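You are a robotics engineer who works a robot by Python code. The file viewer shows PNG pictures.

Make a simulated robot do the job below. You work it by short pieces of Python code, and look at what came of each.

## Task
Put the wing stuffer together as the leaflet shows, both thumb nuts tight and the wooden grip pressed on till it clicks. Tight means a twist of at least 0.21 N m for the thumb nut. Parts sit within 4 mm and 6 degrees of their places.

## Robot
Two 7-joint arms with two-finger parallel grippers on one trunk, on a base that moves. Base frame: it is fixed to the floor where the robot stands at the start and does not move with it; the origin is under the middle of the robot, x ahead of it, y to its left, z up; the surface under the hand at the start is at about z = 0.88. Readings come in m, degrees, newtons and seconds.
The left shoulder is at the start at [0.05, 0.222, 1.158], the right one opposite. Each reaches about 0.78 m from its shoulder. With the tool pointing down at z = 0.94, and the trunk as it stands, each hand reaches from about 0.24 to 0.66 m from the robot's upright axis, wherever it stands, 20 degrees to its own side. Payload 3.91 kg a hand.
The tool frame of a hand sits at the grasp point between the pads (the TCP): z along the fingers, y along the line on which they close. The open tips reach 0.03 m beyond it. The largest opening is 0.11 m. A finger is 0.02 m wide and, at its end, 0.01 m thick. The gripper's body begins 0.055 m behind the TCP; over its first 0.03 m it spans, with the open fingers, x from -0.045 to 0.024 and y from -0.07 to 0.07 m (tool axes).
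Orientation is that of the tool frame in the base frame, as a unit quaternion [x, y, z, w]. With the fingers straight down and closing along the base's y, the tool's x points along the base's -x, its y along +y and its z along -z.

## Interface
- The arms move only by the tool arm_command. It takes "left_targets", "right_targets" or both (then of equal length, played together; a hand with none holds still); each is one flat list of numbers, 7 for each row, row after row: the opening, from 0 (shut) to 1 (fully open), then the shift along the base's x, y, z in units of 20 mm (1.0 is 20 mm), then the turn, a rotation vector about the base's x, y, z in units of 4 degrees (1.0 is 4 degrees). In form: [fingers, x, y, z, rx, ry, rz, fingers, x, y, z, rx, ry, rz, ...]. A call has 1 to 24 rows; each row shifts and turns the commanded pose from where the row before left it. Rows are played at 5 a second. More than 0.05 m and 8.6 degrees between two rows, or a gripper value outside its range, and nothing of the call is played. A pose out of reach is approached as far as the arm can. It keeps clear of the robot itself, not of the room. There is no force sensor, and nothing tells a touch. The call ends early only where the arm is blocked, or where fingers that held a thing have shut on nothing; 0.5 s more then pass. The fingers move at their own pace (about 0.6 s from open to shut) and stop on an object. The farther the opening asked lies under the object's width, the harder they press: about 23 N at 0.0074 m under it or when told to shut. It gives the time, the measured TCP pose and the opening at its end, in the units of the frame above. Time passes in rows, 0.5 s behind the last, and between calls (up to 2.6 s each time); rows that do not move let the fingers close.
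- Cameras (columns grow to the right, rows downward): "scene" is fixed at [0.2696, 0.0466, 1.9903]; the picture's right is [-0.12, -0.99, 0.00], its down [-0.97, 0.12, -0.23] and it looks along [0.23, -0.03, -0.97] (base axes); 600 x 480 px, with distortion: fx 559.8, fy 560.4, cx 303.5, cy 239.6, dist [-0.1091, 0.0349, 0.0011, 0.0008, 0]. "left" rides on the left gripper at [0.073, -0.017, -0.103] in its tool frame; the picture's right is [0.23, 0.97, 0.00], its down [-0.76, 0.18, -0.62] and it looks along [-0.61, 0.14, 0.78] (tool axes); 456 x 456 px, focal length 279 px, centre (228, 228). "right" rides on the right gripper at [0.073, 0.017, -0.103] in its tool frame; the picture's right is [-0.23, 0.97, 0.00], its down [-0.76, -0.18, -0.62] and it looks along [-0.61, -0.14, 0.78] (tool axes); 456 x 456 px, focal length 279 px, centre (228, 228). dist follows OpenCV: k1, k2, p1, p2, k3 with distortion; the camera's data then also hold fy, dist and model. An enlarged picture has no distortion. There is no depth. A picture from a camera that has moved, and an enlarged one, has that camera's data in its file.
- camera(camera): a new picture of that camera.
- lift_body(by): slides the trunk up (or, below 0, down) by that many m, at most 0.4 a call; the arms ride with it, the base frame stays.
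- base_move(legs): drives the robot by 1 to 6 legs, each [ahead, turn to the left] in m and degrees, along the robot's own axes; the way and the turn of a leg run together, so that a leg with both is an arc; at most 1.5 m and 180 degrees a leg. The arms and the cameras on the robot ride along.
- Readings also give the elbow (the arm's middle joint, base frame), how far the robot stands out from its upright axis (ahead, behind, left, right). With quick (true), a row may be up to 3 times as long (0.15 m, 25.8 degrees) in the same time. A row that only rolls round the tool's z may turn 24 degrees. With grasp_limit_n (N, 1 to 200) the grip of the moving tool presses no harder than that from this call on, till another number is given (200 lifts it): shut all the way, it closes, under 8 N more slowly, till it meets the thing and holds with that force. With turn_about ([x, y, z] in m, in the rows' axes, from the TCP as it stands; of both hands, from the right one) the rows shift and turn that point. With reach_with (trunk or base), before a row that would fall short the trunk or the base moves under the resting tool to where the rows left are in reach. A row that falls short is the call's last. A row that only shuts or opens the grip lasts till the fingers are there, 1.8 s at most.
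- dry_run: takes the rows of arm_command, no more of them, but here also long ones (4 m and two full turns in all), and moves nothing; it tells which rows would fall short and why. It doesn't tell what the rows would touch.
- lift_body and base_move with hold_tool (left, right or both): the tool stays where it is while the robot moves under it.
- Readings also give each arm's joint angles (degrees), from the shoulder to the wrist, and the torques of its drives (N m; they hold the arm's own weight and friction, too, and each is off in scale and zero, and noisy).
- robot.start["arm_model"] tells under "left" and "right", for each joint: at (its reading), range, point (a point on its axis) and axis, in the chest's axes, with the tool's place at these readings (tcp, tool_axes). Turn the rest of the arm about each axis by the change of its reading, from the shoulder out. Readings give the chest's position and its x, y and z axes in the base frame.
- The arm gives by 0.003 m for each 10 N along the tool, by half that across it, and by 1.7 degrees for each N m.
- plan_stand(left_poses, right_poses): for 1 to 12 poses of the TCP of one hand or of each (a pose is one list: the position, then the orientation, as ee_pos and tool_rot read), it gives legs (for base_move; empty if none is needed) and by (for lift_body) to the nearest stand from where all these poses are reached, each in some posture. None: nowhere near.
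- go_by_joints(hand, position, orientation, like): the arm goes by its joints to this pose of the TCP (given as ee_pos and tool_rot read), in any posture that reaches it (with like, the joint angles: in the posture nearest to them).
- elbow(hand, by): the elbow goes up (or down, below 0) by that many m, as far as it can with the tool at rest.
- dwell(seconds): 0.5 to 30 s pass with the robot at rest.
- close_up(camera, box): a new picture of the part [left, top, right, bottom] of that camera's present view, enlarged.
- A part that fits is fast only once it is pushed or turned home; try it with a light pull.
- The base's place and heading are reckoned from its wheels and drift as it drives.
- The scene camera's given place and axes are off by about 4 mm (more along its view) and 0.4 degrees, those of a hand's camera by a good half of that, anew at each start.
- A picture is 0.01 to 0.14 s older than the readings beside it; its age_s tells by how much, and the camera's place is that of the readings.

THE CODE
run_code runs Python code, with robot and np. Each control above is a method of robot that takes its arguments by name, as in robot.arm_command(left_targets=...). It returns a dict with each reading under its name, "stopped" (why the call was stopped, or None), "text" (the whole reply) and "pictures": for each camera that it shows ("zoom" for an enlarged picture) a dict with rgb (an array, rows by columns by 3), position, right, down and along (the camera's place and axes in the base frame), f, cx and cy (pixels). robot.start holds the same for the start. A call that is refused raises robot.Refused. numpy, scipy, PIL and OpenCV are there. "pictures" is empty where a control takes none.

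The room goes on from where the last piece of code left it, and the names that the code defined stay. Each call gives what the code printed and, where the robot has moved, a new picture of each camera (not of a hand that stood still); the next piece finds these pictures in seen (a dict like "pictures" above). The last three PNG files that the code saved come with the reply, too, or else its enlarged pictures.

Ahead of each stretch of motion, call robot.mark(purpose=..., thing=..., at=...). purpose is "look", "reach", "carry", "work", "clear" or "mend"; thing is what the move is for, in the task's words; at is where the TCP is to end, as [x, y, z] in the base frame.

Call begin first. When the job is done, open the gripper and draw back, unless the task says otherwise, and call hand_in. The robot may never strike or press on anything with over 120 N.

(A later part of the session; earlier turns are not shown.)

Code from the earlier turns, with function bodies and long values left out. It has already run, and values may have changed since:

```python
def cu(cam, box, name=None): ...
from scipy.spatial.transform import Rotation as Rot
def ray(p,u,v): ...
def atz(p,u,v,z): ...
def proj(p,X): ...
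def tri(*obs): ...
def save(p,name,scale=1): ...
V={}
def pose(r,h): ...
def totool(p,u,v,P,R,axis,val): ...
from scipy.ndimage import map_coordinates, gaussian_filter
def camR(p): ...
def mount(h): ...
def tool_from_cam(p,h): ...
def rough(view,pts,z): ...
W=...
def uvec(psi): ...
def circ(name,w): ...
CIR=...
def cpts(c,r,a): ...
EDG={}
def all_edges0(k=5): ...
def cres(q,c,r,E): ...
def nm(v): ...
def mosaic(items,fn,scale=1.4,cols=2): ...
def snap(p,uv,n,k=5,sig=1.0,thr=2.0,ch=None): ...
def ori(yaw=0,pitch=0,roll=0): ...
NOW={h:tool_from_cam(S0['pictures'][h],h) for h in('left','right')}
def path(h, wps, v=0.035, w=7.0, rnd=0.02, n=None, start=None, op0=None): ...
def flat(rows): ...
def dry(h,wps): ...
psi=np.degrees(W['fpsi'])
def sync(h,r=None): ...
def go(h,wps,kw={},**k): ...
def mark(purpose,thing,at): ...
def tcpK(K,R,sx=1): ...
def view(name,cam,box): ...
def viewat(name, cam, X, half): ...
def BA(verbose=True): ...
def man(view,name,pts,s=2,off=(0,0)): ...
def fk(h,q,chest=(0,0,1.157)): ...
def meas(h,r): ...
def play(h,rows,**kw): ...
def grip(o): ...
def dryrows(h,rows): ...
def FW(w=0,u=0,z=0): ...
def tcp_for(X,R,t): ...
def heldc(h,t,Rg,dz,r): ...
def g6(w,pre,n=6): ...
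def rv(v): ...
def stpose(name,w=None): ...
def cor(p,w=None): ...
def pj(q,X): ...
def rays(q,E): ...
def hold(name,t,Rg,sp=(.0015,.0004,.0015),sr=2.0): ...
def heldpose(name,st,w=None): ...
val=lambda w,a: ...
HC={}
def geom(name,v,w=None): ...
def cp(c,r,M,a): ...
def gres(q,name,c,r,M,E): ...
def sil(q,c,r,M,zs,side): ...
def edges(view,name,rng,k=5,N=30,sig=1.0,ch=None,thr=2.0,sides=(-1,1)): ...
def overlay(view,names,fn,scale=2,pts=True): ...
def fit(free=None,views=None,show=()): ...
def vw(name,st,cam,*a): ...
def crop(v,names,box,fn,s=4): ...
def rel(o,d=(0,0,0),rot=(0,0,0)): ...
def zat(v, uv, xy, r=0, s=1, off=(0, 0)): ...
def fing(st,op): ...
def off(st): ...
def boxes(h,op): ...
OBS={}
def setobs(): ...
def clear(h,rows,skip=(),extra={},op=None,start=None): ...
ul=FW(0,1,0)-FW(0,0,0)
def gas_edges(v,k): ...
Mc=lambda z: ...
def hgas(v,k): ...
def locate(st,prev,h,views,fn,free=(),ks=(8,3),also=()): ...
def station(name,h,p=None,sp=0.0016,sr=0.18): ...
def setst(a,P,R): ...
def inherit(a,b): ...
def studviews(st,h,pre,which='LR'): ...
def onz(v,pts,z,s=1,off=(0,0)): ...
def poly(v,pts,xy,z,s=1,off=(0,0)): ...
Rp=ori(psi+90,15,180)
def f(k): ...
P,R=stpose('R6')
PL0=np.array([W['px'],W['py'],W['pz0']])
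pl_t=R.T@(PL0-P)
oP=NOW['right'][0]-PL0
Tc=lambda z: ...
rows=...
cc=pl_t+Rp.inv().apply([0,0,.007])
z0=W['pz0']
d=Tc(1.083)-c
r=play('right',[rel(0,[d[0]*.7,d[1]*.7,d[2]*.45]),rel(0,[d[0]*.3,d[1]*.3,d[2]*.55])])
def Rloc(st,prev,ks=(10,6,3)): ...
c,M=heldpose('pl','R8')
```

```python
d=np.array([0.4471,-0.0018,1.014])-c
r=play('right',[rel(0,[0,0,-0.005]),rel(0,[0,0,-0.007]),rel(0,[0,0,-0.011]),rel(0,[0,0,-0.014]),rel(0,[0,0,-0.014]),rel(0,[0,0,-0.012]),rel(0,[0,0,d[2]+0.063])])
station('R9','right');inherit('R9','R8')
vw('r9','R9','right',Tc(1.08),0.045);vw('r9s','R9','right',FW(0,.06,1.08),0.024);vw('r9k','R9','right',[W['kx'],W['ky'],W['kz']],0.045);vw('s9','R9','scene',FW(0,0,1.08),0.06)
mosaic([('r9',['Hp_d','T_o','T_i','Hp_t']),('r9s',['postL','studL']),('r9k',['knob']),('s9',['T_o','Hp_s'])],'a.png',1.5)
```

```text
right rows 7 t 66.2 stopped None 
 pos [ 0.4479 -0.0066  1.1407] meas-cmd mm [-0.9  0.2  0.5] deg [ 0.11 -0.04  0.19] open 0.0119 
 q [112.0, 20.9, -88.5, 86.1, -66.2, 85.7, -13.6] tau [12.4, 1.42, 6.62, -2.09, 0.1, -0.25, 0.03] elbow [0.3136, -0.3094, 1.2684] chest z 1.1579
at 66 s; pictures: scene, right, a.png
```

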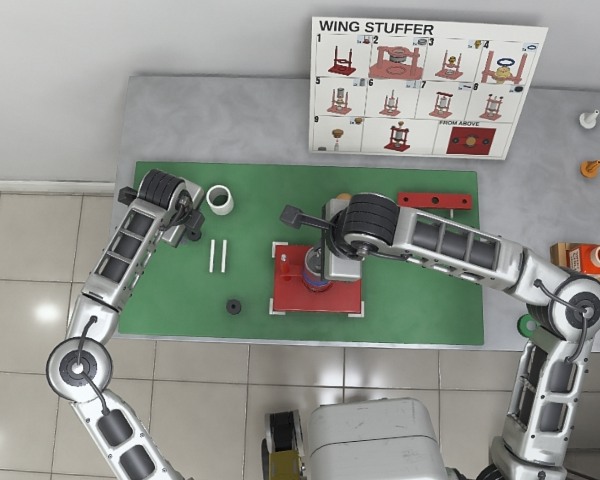

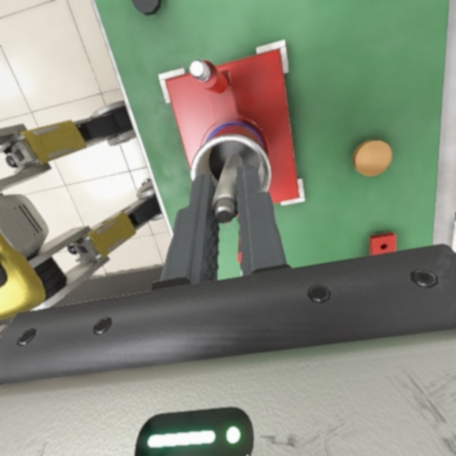

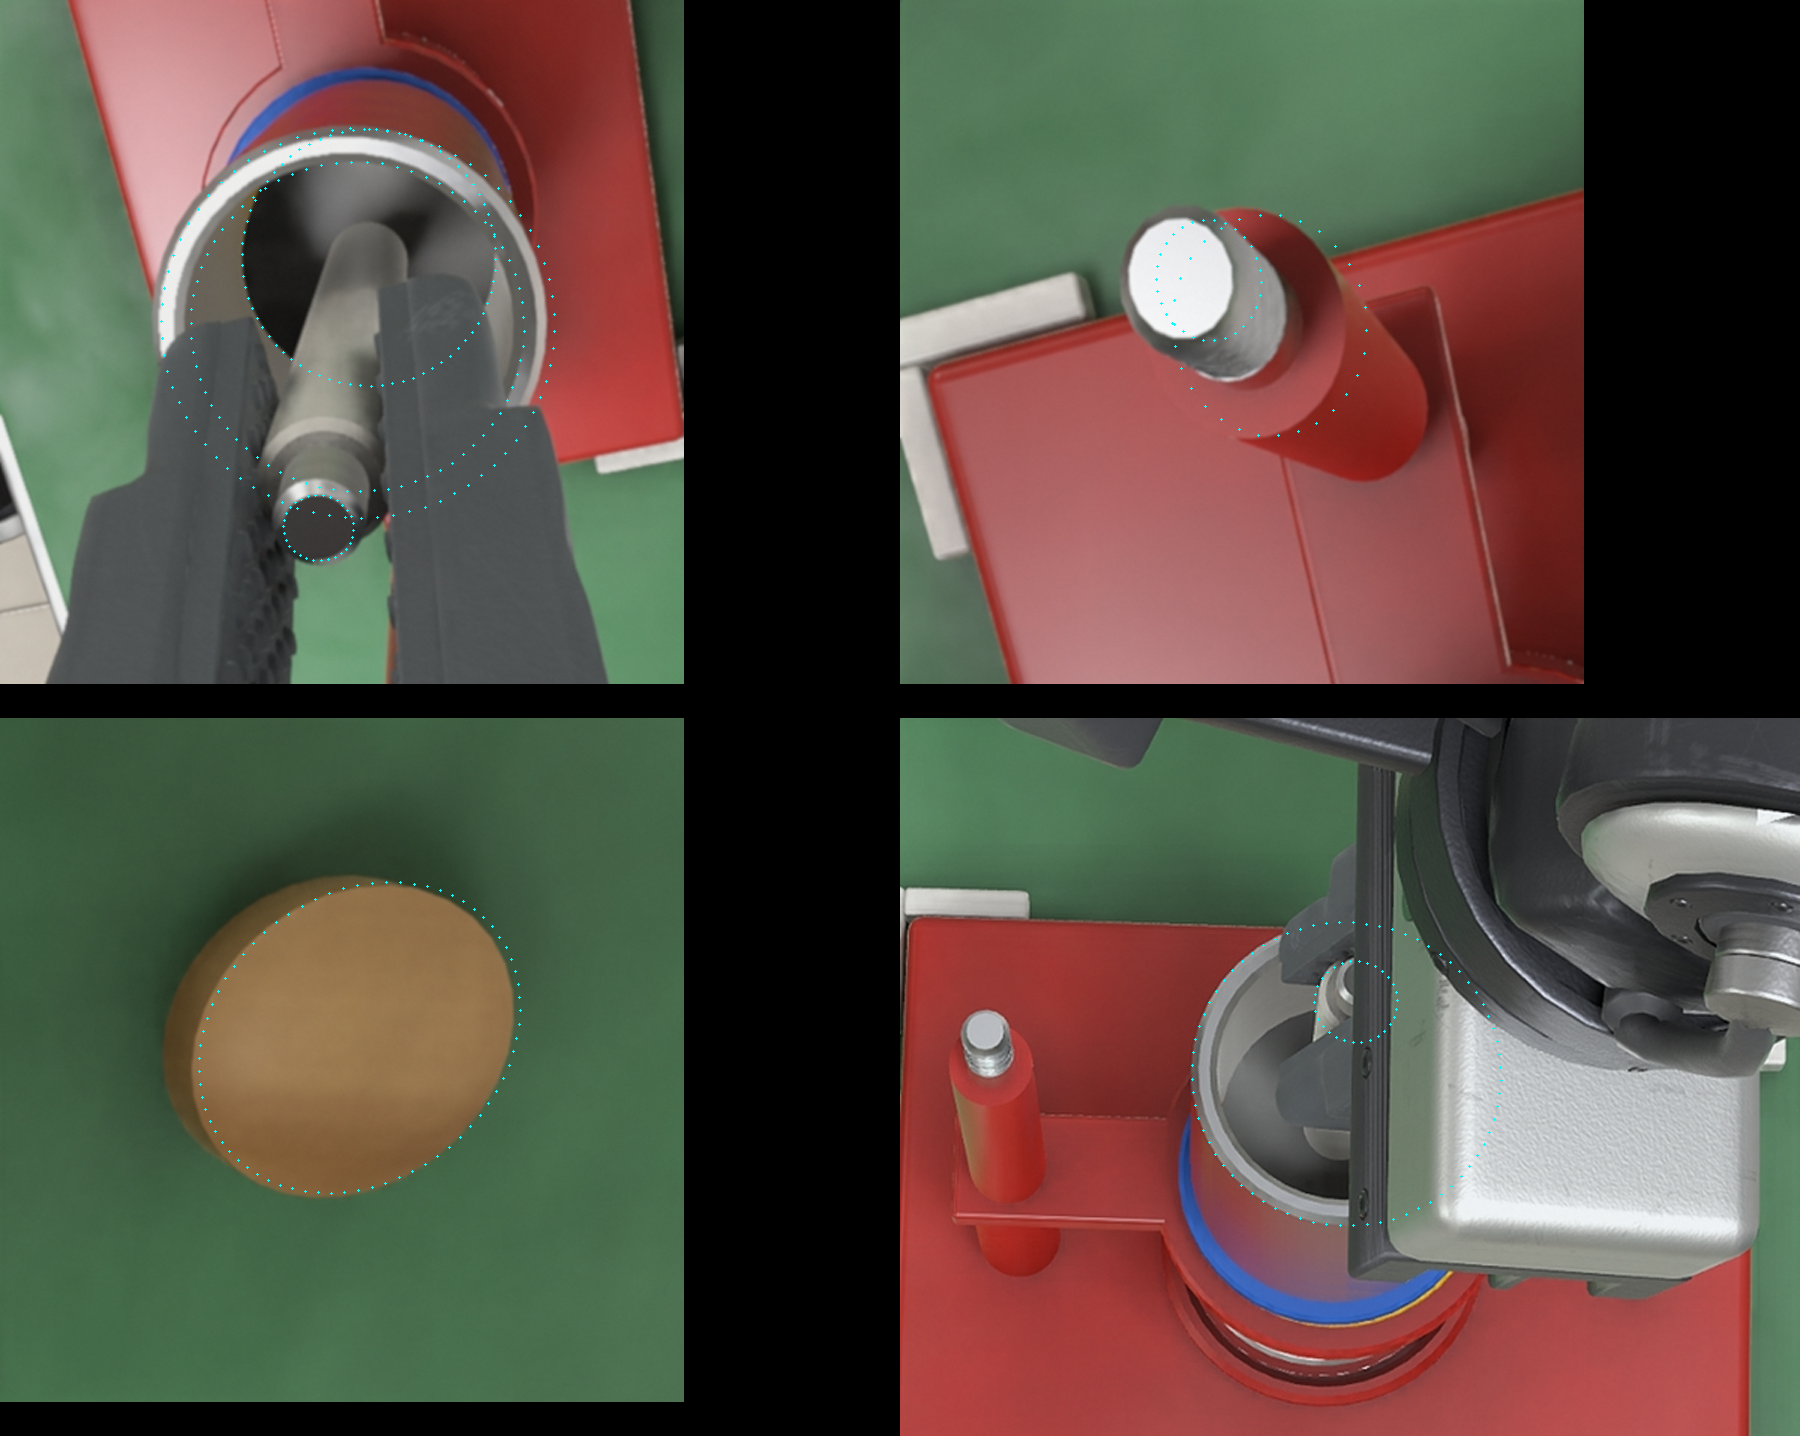

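```python
def find(view,name,rng=(0,350),S=25,k=2.5,N=36,ch=None,sign=0):
    # edges after a search over picture shifts; sign=+1: brighter inside, -1: darker inside
    p=V[view];q=cor(p);c,r,M=geom(name,view);d=(c-q['position'])@M;a0=np.arctan2(d[1],d[0])
    if not isinstance(rng,list): rng=[rng]
    a=np.concatenate([a0+np.radians(np.linspace(x,y,max(4,N//len(rng)))) for x,y in rng]);uv=pj(q,cp(c,r,M,a));t=pj(q,cp(c,r,M,a+1e-3))-uv;t/=np.linalg.norm(t,axis=1)[:,None];n=np.c_[t[:,1],-t[:,0]]
    n*=np.sign(((pj(q,c)-uv)*n).sum(1))[:,None]
    g=gaussian_filter(p['rgb'].astype(float),(1.5,1.5,0));g=g.mean(2) if ch is None else g@np.array(ch,float)/(g.sum(2)+10)*300
    gy,gx=np.gradient(g);sx,sy=np.meshgrid(np.arange(-S,S+1),np.arange(-S,S+1));U=uv[:,0]+sx.reshape(-1,1);Vv=uv[:,1]+sy.reshape(-1,1)
    G=map_coordinates(gx,[Vv,U],order=1)*n[:,0]+map_coordinates(gy,[Vv,U],order=1)*n[:,1];G=np.abs(G) if sign==0 else G*sign
    i=np.argmax((np.sign(G)*np.sqrt(np.abs(G))).sum(1));sh=np.array([sx.ravel()[i],sy.ravel()[i]]);EDG[(view,name)]=snap(p,uv+sh,n,k,1.0,1.0,ch);return sh
print(find('r9s','studL',sign=1),find('r9k','knob',sign=1))
fit(['st_R9_*'],['R9'],None);edges('r9s','studL',(0,350),2.5);edges('r9k','knob',(0,350),3);fit(['st_R9_*'],['R9'],())
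c,M=heldpose('pl','R9');print(c,M[:,2]);top=c+M[:,2]*0.125
d=np.r_[(FW()-top)[:2]*0.9,1.0112-c[2]];print(d)
r=play('right',[rel(0,[d[0],d[1],d[2]*.5]),rel(0,[0,0,d[2]*.5])])
```

```text
[-19  -1] [-5  2]

st_R9_ [-0.6 -0.6  0.1] [-0.09  0.06 -0.12] sd [0.3 0.2 0.8]
{}
[ 0.4485 -0.0021  1.014 ] [ 0.0034 -0.0019  1.    ]
[-0.0018  0.0004 -0.0028]
right rows 2 t 66.9 stopped None 
 pos [ 0.446  -0.0062  1.1379] meas-cmd mm [-0.9  0.2  0.5] deg [ 0.13 -0.28  0.15] open 0.0119 
 q [111.9, 21.1, -88.6, 87.1, -66.6, 85.3, -13.0] tau [11.87, 0.85, 6.17, -1.8, 0.47, -0.14, 0.09] elbow [0.3163, -0.3092, 1.2636] chest z 1.1579
at 67 s; pictures: scene
```

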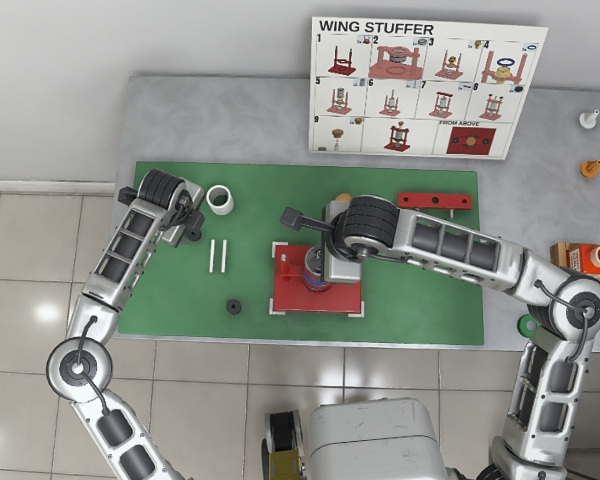

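```python
mark('clear','plunger',NOW['right'][0]+[0,-0.02,0.05])
r=play('right',grip(0.034))
OBS['rod']=(FW()[:2],1.08,1.146,.0065)
Rc=ori(np.degrees(W['cpsi'])-90,0);P=NOW['right'][0]
Pc=np.array([W['cx'],W['cy'],W['cz']-0.008+0.03])
rows=path('right',[(P-ul*0.015+[0,0,0.04],None,None),(P-ul*0.11+[0.02,0,0.03],ori(psi+90,9,180),0.046),(Pc+[0,0,0.05],Rc,0.05)],v=0.036,rnd=0.02)
clear('right',rows);dryrows('right',rows)
mark('reach','crossbar',Pc)
r=play('right',rows)
station('R10','right');vw('r10','R10','right',[100,0,350,250]);vw('s10','R10','scene',FW(0,0,1.1),0.06)
W.update(qx=W['fx'],qy=W['fy'],qzt=1.0105+W['pzt']-W['pz0'],qzs=1.0105+W['pzs']-W['pz0']);CIR.update(Q_t=('q','qzt','prt2'),Q_s=('q','qzs','prs'))
mosaic([('r10',['h0','hL','hR']),('s10',['T_o','Q_t','Q_s','studL','studR'])],'a.png',1.6)
```

```text
right rows 1 t 67.5 stopped None 
 pos [ 0.4461 -0.0064  1.1379] meas-cmd mm [-0.9 -0.1  0.5] deg [ 0.14 -0.29  0.14] open 0.0339 
 q [111.9, 21.1, -88.6, 87.1, -66.6, 85.2, -13.0] tau [12.39, 0.17, 6.53, -2.21, 0.32, -0.29, 0.04] elbow [0.3163, -0.3092, 1.2636] chest z 1.1579
clearance mm: {'studR': (34, 'f-', 3), 'barrel': (29, 'f+', 0), 'rod': (9, 'f-', 1)}
dry: every row is in reach
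right rows 13 t 70.6 stopped None 
 pos [ 0.573  -0.2609  0.9819] meas-cmd mm [-1.8 -1.1  0.9] deg [ 0.   -0.16  0.38] open 0.0493 
 q [96.1, 34.1, -99.3, 61.4, -82.8, 87.2, -54.5] tau [14.87, 0.36, 5.87, -0.73, 0.12, -0.23, 0.13] elbow [0.3069, -0.3724, 1.1819] chest z 1.1583
at 71 s; pictures: scene, right, a.png
```

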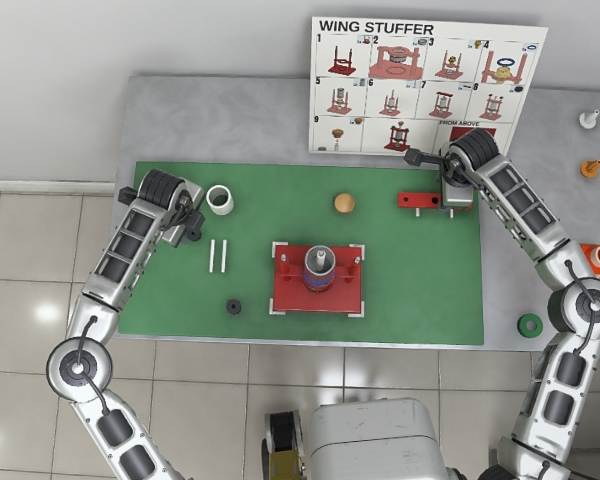

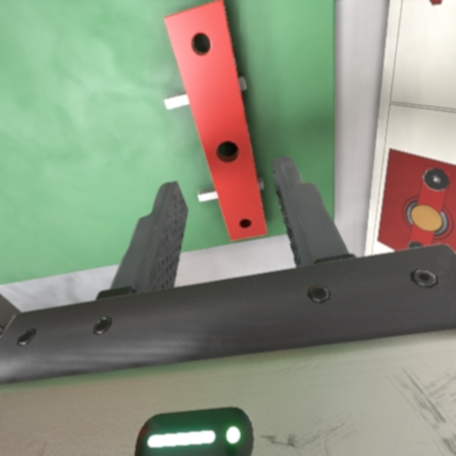

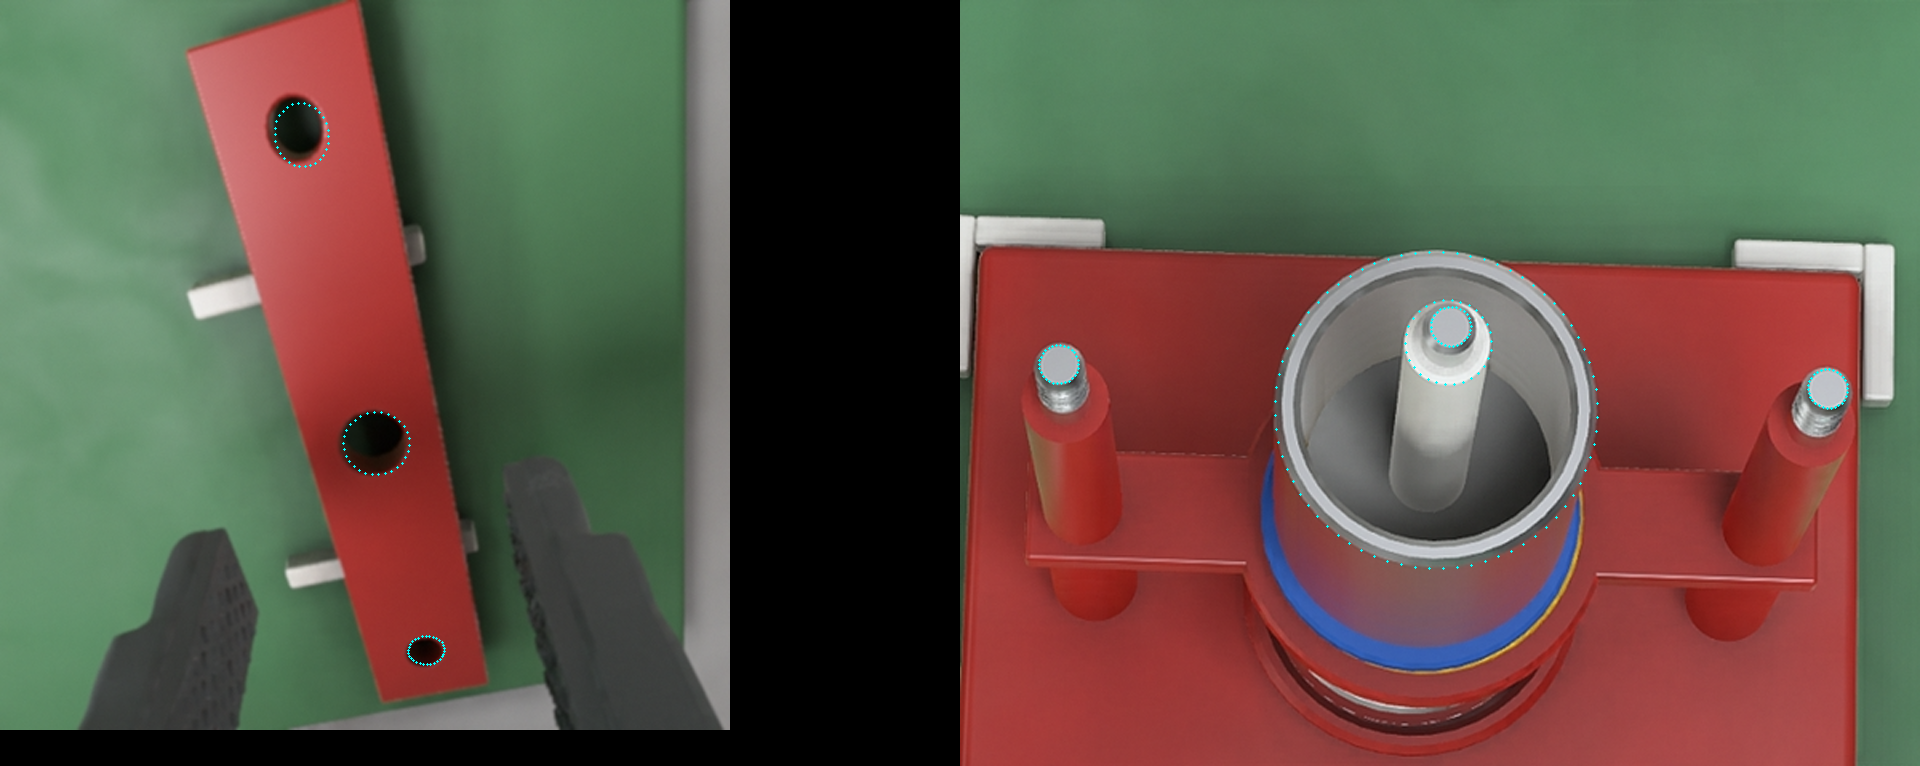

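```python
for n in('hL','h0','hR'): vw('r10'+n,'R10','right',circ(n,W)[0],0.024)
RD=(1,-1,0)
def holes(pre,names,k,first):
    for n in names:
        if first: find(pre+n[-2:],n,S=22,k=5,sign=-1)
        else: edges(pre+n[-2:],n,(0,350),k)
holes('r10',('hL','h0','hR'),5,True);fit(['st_R10_*'],['R10'],None);holes('r10',('hL','h0','hR'),3,False);fit(['st_R10_*'],['R10'],())
X=onz('r1_f1',[(1312,222)],W['cz'],2,(912,0))[0];print('corner',X,'bottom z',zat('r1_f1',(1298,127),X[:2],0,2,(912,0)),'top',W['cz'])
X=onz('r10',[(188,51),(383,702),(488,684)],W['cz'],1.6)-[W['cx'],W['cy'],0];print(Rot.from_euler('z',-W['cpsi']).apply(X))
o=off('R10');dR=Rc*Rot.from_matrix(stpose('R10')[1]).inv();print(o,np.degrees(dR.as_rotvec()))
mosaic([nm('r10hL'),nm('r10h0'),nm('r10hR')],'a.png',1.3,3)
```

```text
st_R10_ [ 0.1 -1.1 -2.3] [-0.04  0.   -0.  ] sd [0.2 0.2 0.2]
{}
corner [ 0.5476 -0.3308  0.909 ] bottom z (np.float64(0.8998), np.float64(0.0)) top 0.908982879499185
[[-0.0148  0.075   0.909 ]
 [-0.0147 -0.0747  0.909 ]
 [ 0.0149 -0.0749  0.909 ]]
[0.0012 0.0016 0.0006] [ 0.0234  0.1574 -0.4571]
at 71 s; pictures: a.png
```

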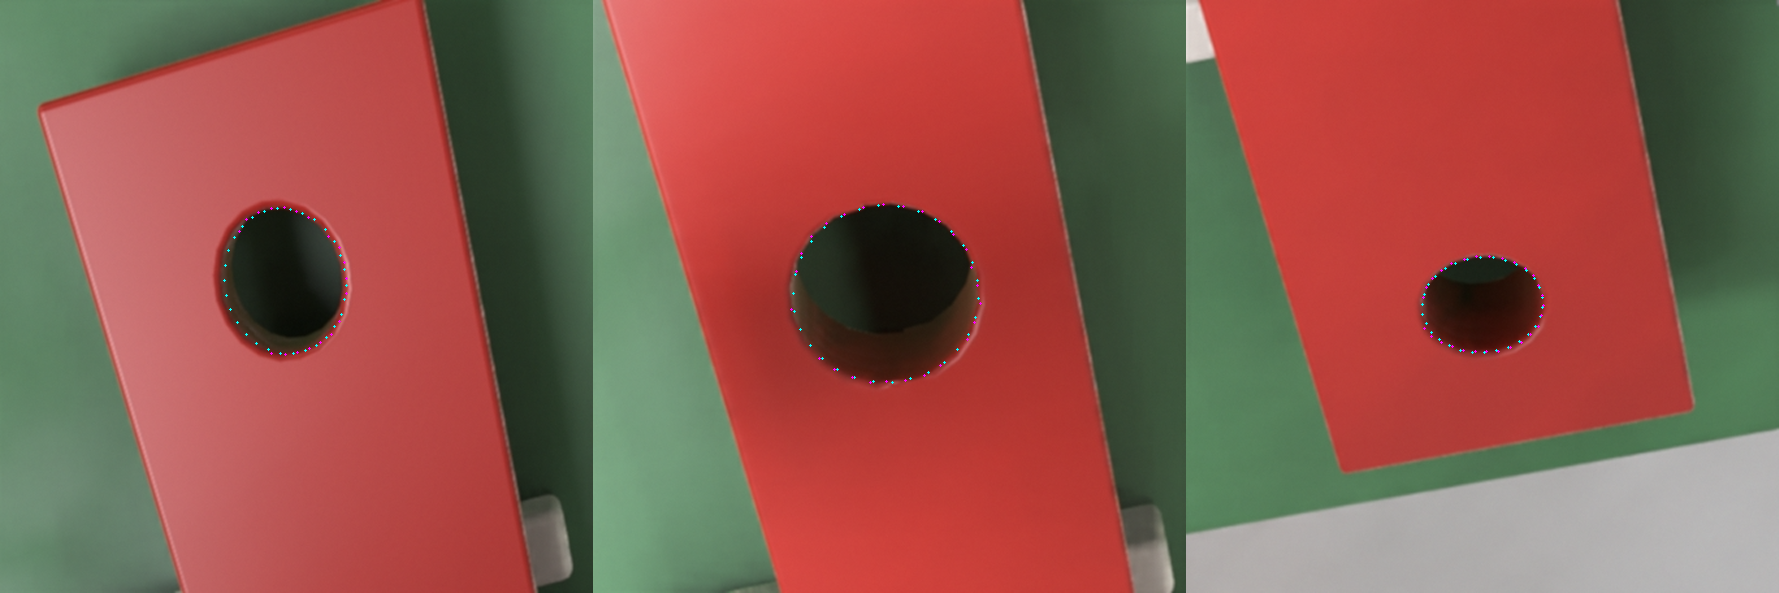

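```python
Pc=np.array([W['cx'],W['cy'],0.9016+W['ftip']]);Rcc=Rot.from_rotvec(dR.as_rotvec()*0.8)*Rc
r=go('right',[(Pc+o,Rcc,0.046)],v=0.014)
station('R11','right');inherit('R11','R10')
for n in('hL','h0','hR'): vw('r11'+n,'R11','right',circ(n,W)[0],0.02)
holes('r11',('hL','h0','hR'),5,True);fit(['st_R11_*'],['R11'],None);holes('r11',('hL','h0','hR'),3,False);fit(['st_R11_*'],['R11'],())
P,R=stpose('R11');e=P-Pc;print('true-wanted',e,np.degrees((Rot.from_matrix(R)*Rc.inv()).as_rotvec()))
mosaic([nm('r11hL'),nm('r11h0'),nm('r11hR')],'a.png',1.3,3)
if np.abs(e[:2]).max()<0.0015 and -0.001<e[2]<0.0015: r=play('right',grip(0.018))
```

```text
right rows 6 t 72.3 stopped None 
 pos [ 0.5748 -0.2603  0.9326] meas-cmd mm [-1.2 -2.1 -0.1] deg [-0.03 -0.24  0.22] open 0.0458 
 q [91.1, 33.3, -100.1, 60.1, -84.5, 82.1, -54.3] tau [14.68, 0.15, 5.88, -0.75, 0.25, -0.13, 0.05] elbow [0.3124, -0.3672, 1.1594] chest z 1.1583

st_R11_ [1.  0.6 0.1] [-0.07  0.01  0.07] sd [0.1 0.1 0.2]
{}
true-wanted [ 0.0008 -0.     -0.0003] [-0.0802 -0.1771 -0.0293]
right rows 1 t 72.9 stopped None 
 pos [ 0.5751 -0.2592  0.9334] meas-cmd mm [-0.9 -1.   0.8] deg [0.04 0.06 0.16] open 0.0297 
 q [91.1, 33.0, -100.0, 59.6, -84.3, 82.4, -54.6] tau [14.66, 0.32, 5.71, -0.59, 0.24, -0.16, 0.1] elbow [0.3103, -0.3698, 1.1611] chest z 1.1583
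at 73 s; pictures: scene, right, a.png
```

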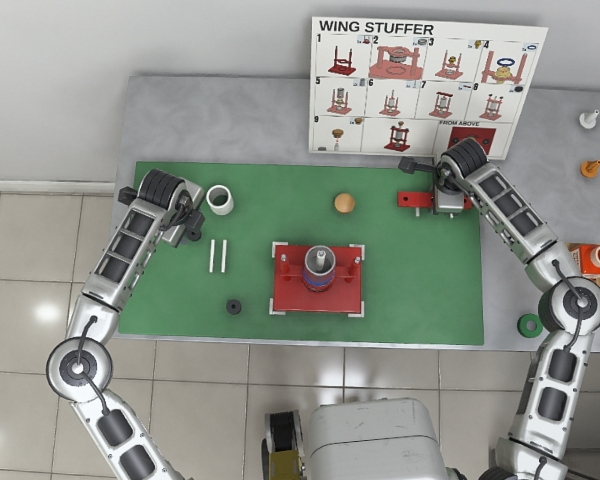

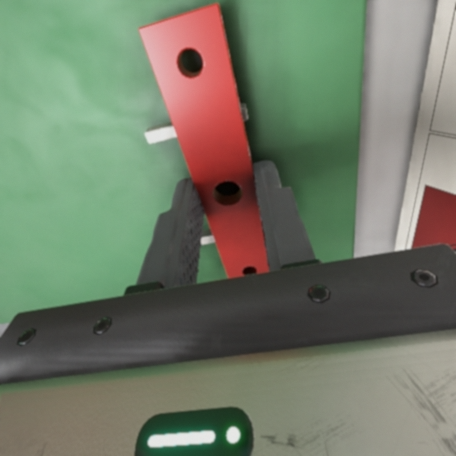

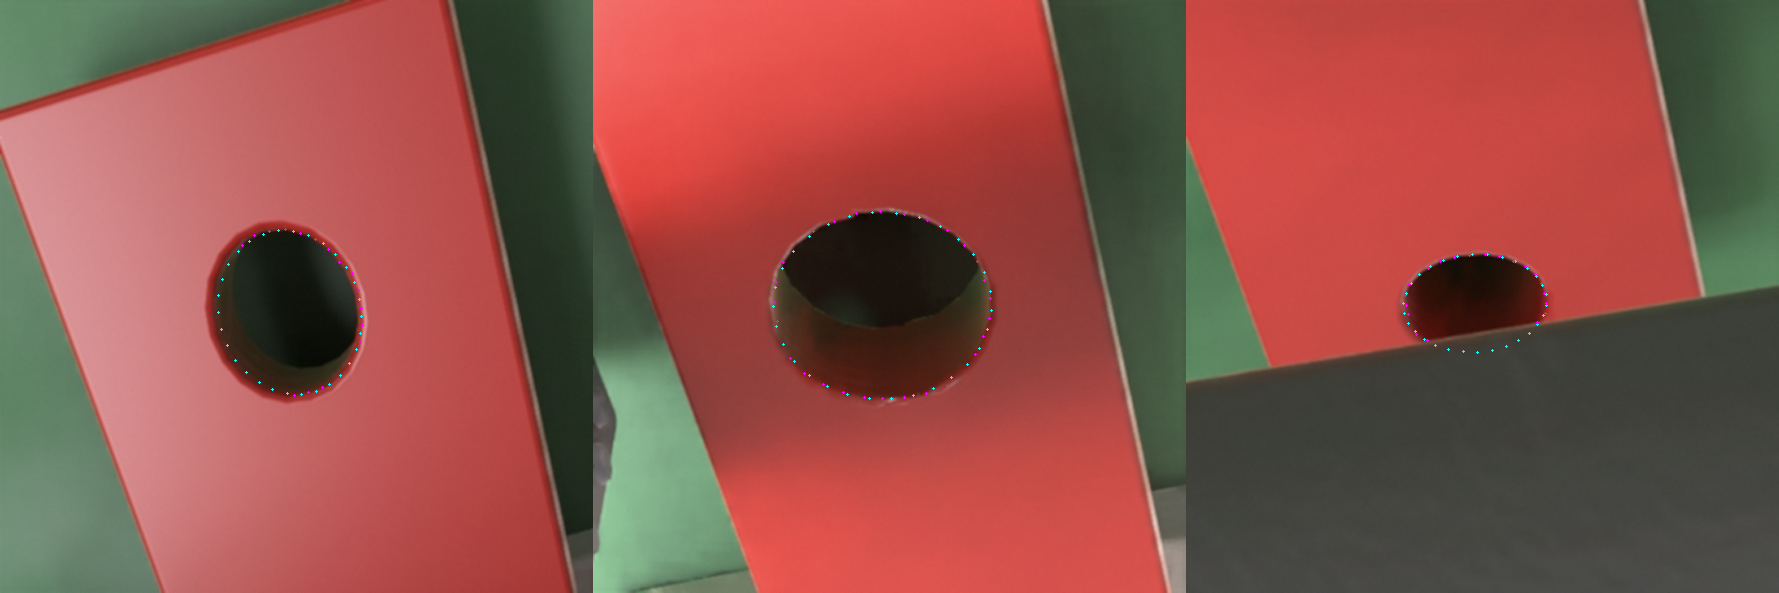

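```python
P,R=stpose('R11');C0=np.array([W['cx'],W['cy'],0.8995]);cb_t=R.T@(C0-P)*[1,0,1]
Rcf=Rot.from_euler('z',W['fpsi']-W['cpsi'])*NOW['right'][1]
oC=-Rc.apply(cb_t)+[0.0012,0,0]
mark('carry','crossbar',FW(0,0,1.08)+oC)
rows=path('right',[(NOW['right'][0]+[-0.003,0.003,0.045],None,None),(FW(0.025,-0.095,1.168)+oC,Rcf,None),(FW(0,0,1.17)+oC,None,None),(FW(0,0,1.153)+oC,None,None)],v=0.032,rnd=0.025)
clear('right',rows,extra={'bar':([-.075,-.015,.022],[.075,.015,.033])},op=0.03);dryrows('right',rows)
```

```text
clearance mm: {'studR': (38, 'bar', 9), 'rod': (6, 'bar', 15)}
dry: every row is in reach
at 73 s; pictures: scene
```

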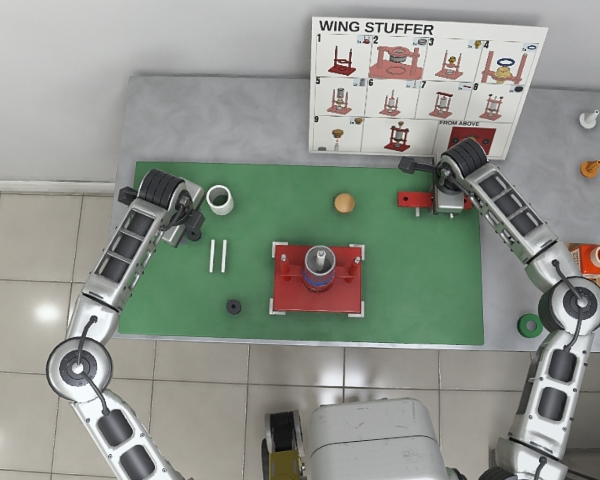

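```python
rows=path('right',[(NOW['right'][0]+[-0.003,0.003,0.045],None,None),(FW(0.03,-0.115,1.172)+oC,Rcf,None),(FW(0,0,1.172)+oC,None,None),(FW(0,0,1.153)+oC,None,None)],v=0.032,rnd=0.025)
r=play('right',rows)
station('R12','right');inherit('R12','R11')
hold('cb',cb_t,ori(-90,0),sp=(.001,.0006,.001),sr=1.0)   # part axes: x across, y along the bar
HC.update(Hc_h0=('cb',0.0095,'cr0'),Hc_hL=('cb',0.0095,'cr1',(0,W['fa'])),Hc_hR=('cb',0.0095,'cr1',(0,-W['fa'])),Hc_b0=('cb',0.0004,'cr0'),Hc_bL=('cb',0.0004,'cr1',(0,W['fa'])))
for n in('hL','h0','hR'): vw('r12'+n,'R12','right',heldpose('cb','R12')[0]+heldpose('cb','R12')[1]@[0,{'hL':.06,'h0':0,'hR':-.06}[n],0.005],0.02)
vw('r12w','R12','right',[60,0,400,340]);vw('s12','R12','scene',FW(0,0.03,1.13),0.06)
mosaic([('r12hL',['Hc_hL','studL']),('r12h0',['Hc_h0','Q_t']),('r12w',['T_o','nutB','knob']),('s12',['Hc_hL','Hc_h0','T_o'])],'a.png',1.6)
```

```text
right rows 17 t 76.7 stopped None 
 pos [ 0.4487 -0.0021  1.1851] meas-cmd mm [ 0.6 -0.3 -0.1] deg [ 0.06 -0.02  0.18] open 0.0299 
 q [120.7, 8.1, -93.2, 69.2, -61.6, 101.7, -17.6] tau [12.58, 2.46, 5.87, -2.78, 0.2, -0.15, 0.03] elbow [0.3039, -0.2462, 1.3106] chest z 1.1576
at 77 s; pictures: scene, right, a.png
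```

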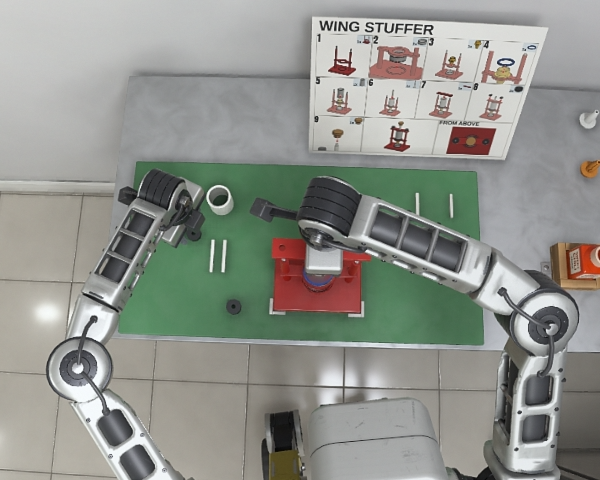

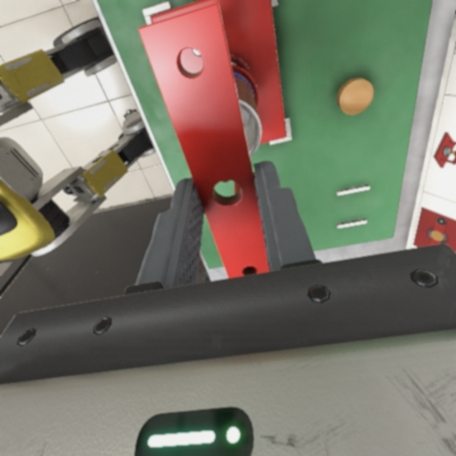

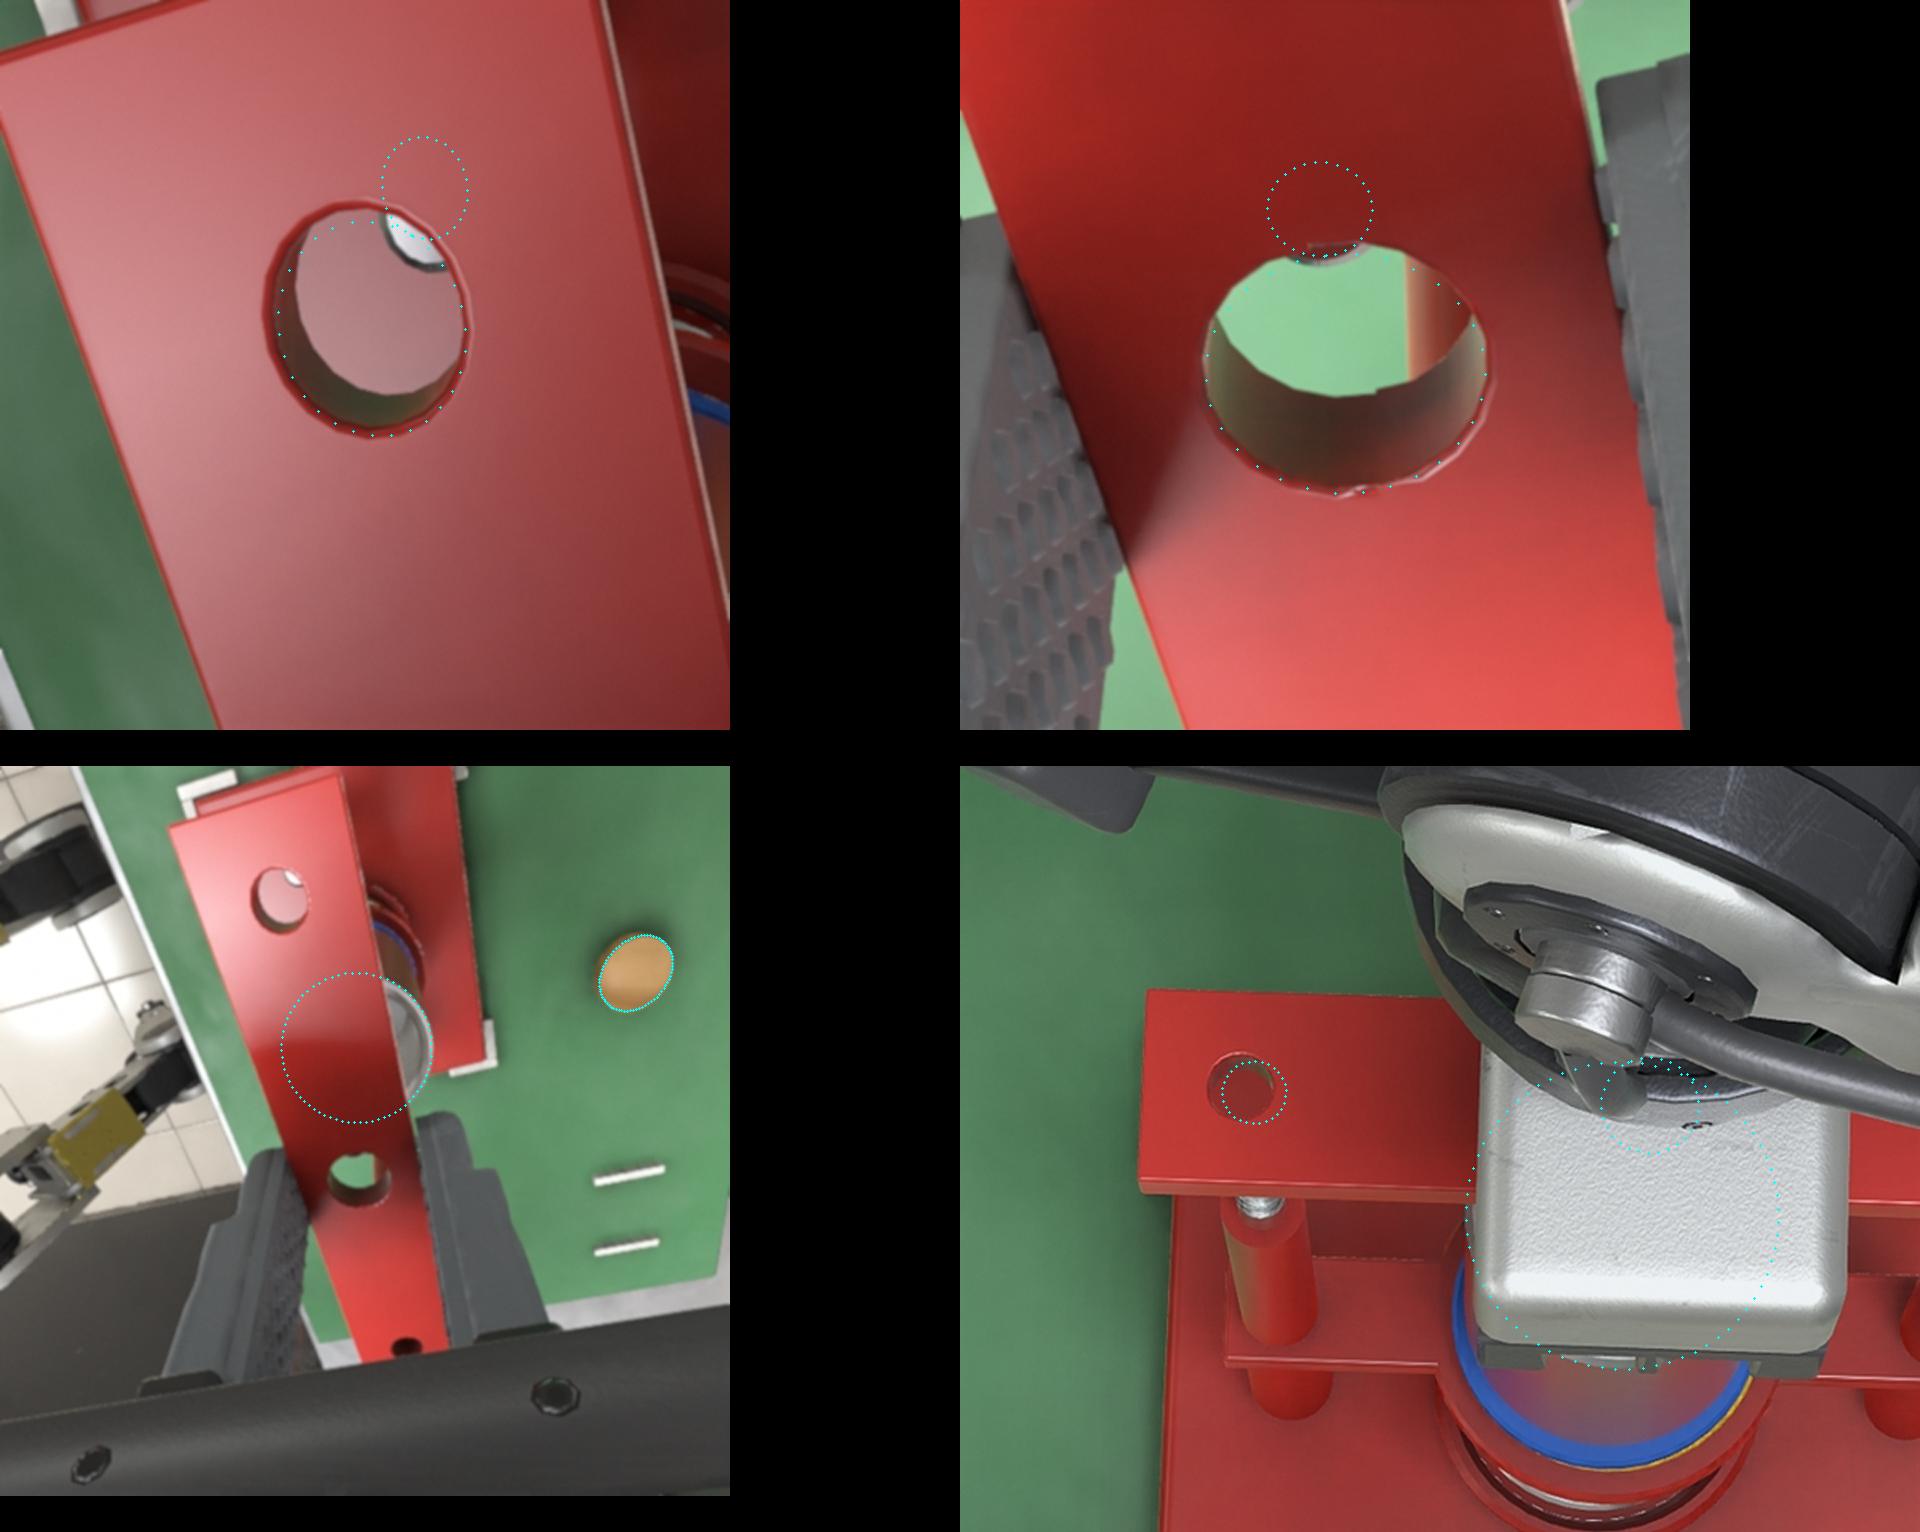

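```python
find('s10','Q_t',S=4,k=2);edges('s10','Q_s',(100,260),3);edges('s10','T_o',(-100,100),3);edges('s10','studL',(0,350),2.5);edges('s10','studR',(0,350),2.5)
for kk in [k for k in EDG if k[1] in('T_o','T_i') and k[0]!='s10']: EDG.pop(kk)
fit(['qx','qy','tx','ty'],['s10'],['qx','qy','tx','ty'])
vw('r12k','R12','right',[W['kx'],W['ky'],W['kz']],0.055);vw('r12t','R12','right',[215,85,295,165])
man('r12hL','studL',[(386,216),(393,236),(410,254),(430,263),(444,263)],1.6)
man('r12hL','Hc_hL',[(310,228),(335,212),(360,208),(385,214),(448,262),(461,300),(462,360),(430,408),(375,427),(320,405),(283,355),(275,300)],1.6)
man('r12hL','Hc_bL',[(297,270),(302,320),(325,362),(352,385),(388,394),(420,391),(445,377)],1.6)
man('r12h0','Hc_h0',[(1217,312),(1238,283),(1268,262),(1375,246),(1405,254),(1470,310),(1486,365),(1455,445),(1340,487),(1250,455),(1208,370)],1.6,(960,0))
man('r12h0','Hc_b0',[(1232,343),(1258,369),(1295,389),(1340,396),(1405,382)],1.6,(960,0))
find('r12hR','Hc_hR',(90,270),S=15,sign=-1);find('r12k','knob',sign=1)
man('s12','Hc_hL',[(1209,1087),(1241,1055),(1273,1087),(1241,1118)],1.6,(960,766))
fit(['st_R12_*','h_cb*'],['R12'],None)
edges('r12t','T_o',(55,120),4,14);edges('r12k','knob',(0,350),3)
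fit(['st_R12_*','h_cb*'],['R12'],())
def barstate(st):
    c,M=heldpose('cb',st);e=np.degrees((Rot.from_matrix(M)*Rot.from_euler('z',-W['fpsi'])).as_rotvec());print('bar',c,'off mm',((c-FW())[:2]*1e3).round(2),'rot',e.round(2));return c,e
c,e=barstate('R12')
mosaic([nm('r12hL'),('r12h0',['Hc_h0','Hc_b0','Q_t','|postR']),nm('r12t'),nm('s12')],'a.png',1.3)
```

```text
tx=0.4478(0.1) ty=-0.0016(0.1) qx=0.4468(0.1) qy=-0.0017(0.1)
{}

h_cb [ 0.3  0.  32.4] [-0.13  0.62  0.13] sd [0.1 0.1 0.2]
st_R12_ [-1.3 -0.2  1.4] [-0.07 -0.04 -0.14] sd [0.1 0.1 0.4]
{('r12hL', 'studL'): 1.1}
bar [ 0.4483 -0.0016  1.1537] off mm [1.44 0.24] rot [ 0.03  0.66 -0.12]
at 77 s; pictures: a.png
```

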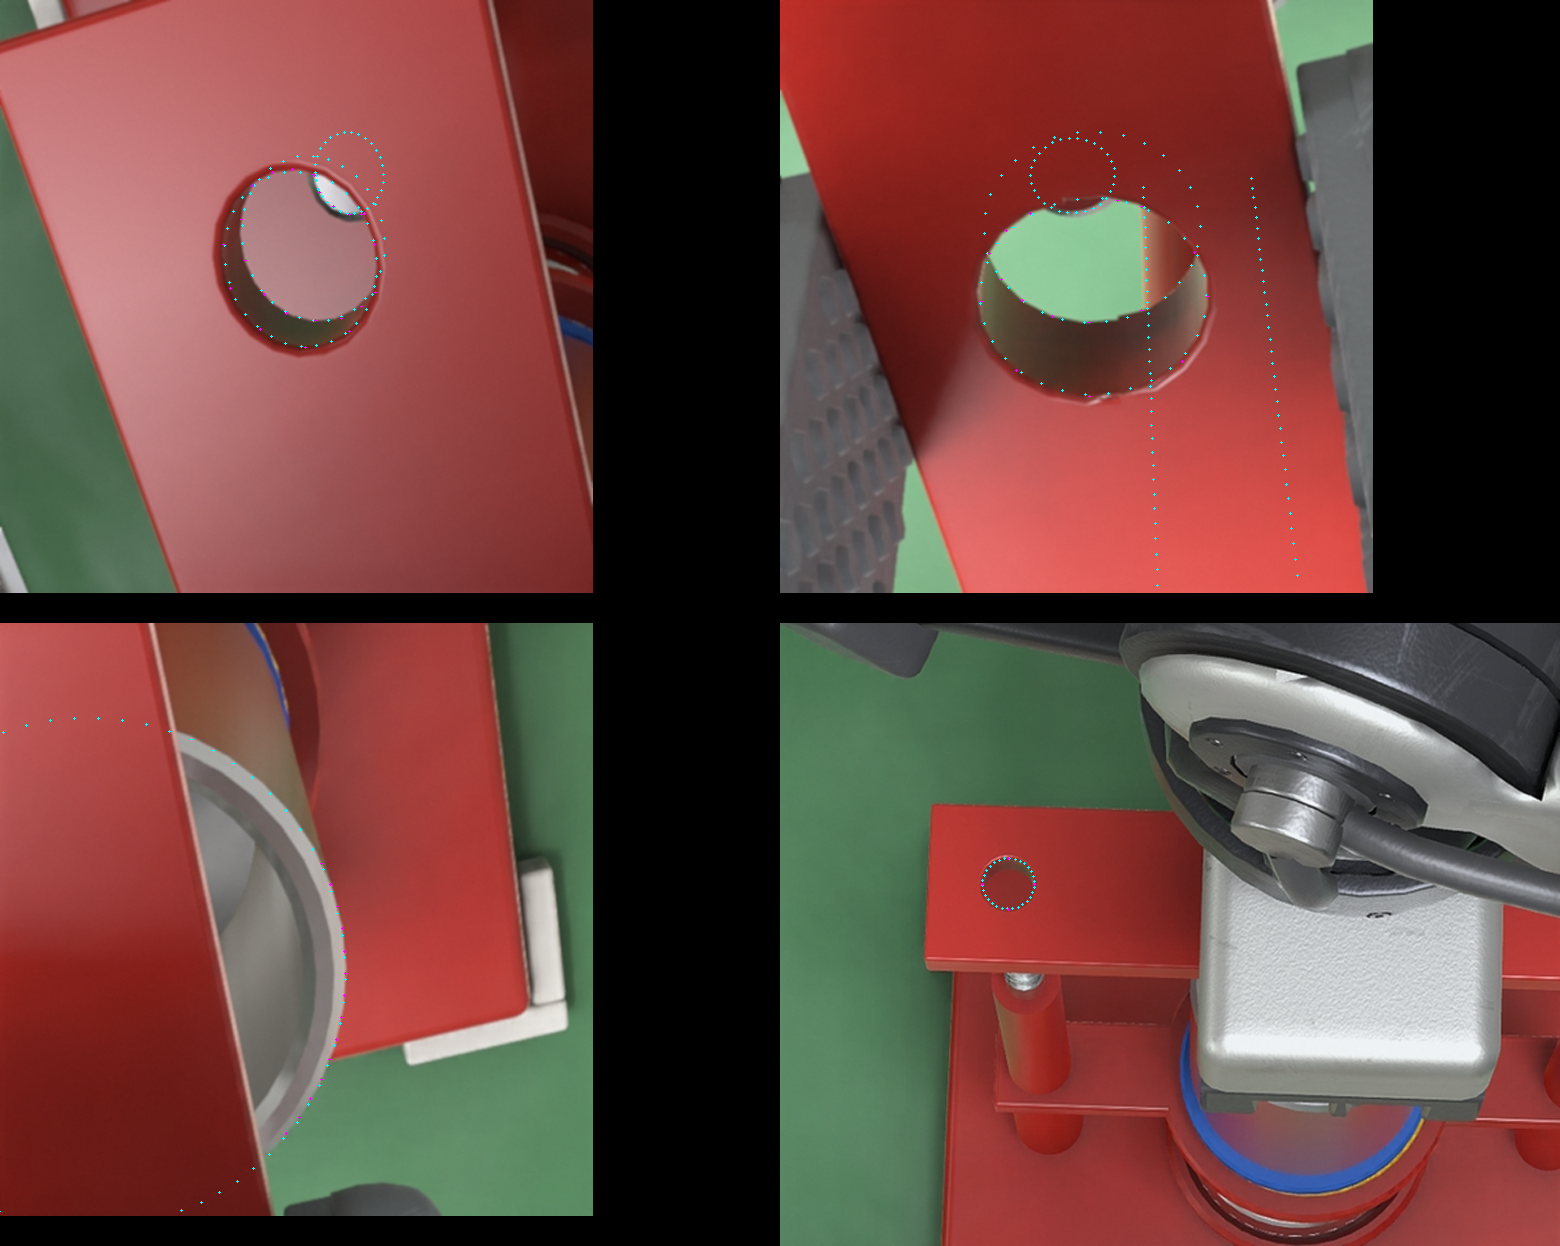

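```python
d=FW(0,0,1.1375)-c
r=play('right',[rel(0.018,[d[0]*.7,d[1]*.7,d[2]*.3],(0,0,0.1)),rel(0.018,[d[0]*.3,d[1]*.3,d[2]*.4]),rel(0.018,[0,0,d[2]*.3])])
def barviews(st,prev):
    p=st.lower();station(st,'right');inherit(st,prev);c,M=heldpose('cb',st)
    for n,y in(('hL',.06),('h0',0),('hR',-.06)): vw(p+n,st,'right',c+M@[0,y,0.005],0.02)
    vw(p+'k',st,'right',[W['kx'],W['ky'],W['kz']],0.055);vw(p+'t',st,'right',Tc(1.08)+[0.02,0,0],0.03);vw('s'+p,st,'scene',FW(0,0,1.12),0.075)
    find(p+'k','knob',sign=1);find(p+'t','T_o',(55,120),S=12,sign=1,N=14) if False else None
    return p
p=barviews('R13','R12')
mosaic([(p+'hL',['Hc_hL','studL']),(p+'h0',['Hc_h0','Q_t','Q_s']),(p+'t',['T_o']),('s'+p,['Hc_hL','Hc_hR'])],'a.png',1.6)
```

```text
right rows 3 t 77.7 stopped None 
 pos [ 0.4458 -0.0019  1.17  ] meas-cmd mm [-0.8  0.1  1. ] deg [ 0.03 -0.02  0.03] open 0.0299 
 q [119.4, 9.2, -93.7, 72.4, -62.3, 99.7, -16.0] tau [12.52, 2.42, 5.83, -2.58, 0.19, -0.16, 0.02] elbow [0.3107, -0.2492, 1.3058] chest z 1.1576
at 78 s; pictures: scene, right, a.png
```

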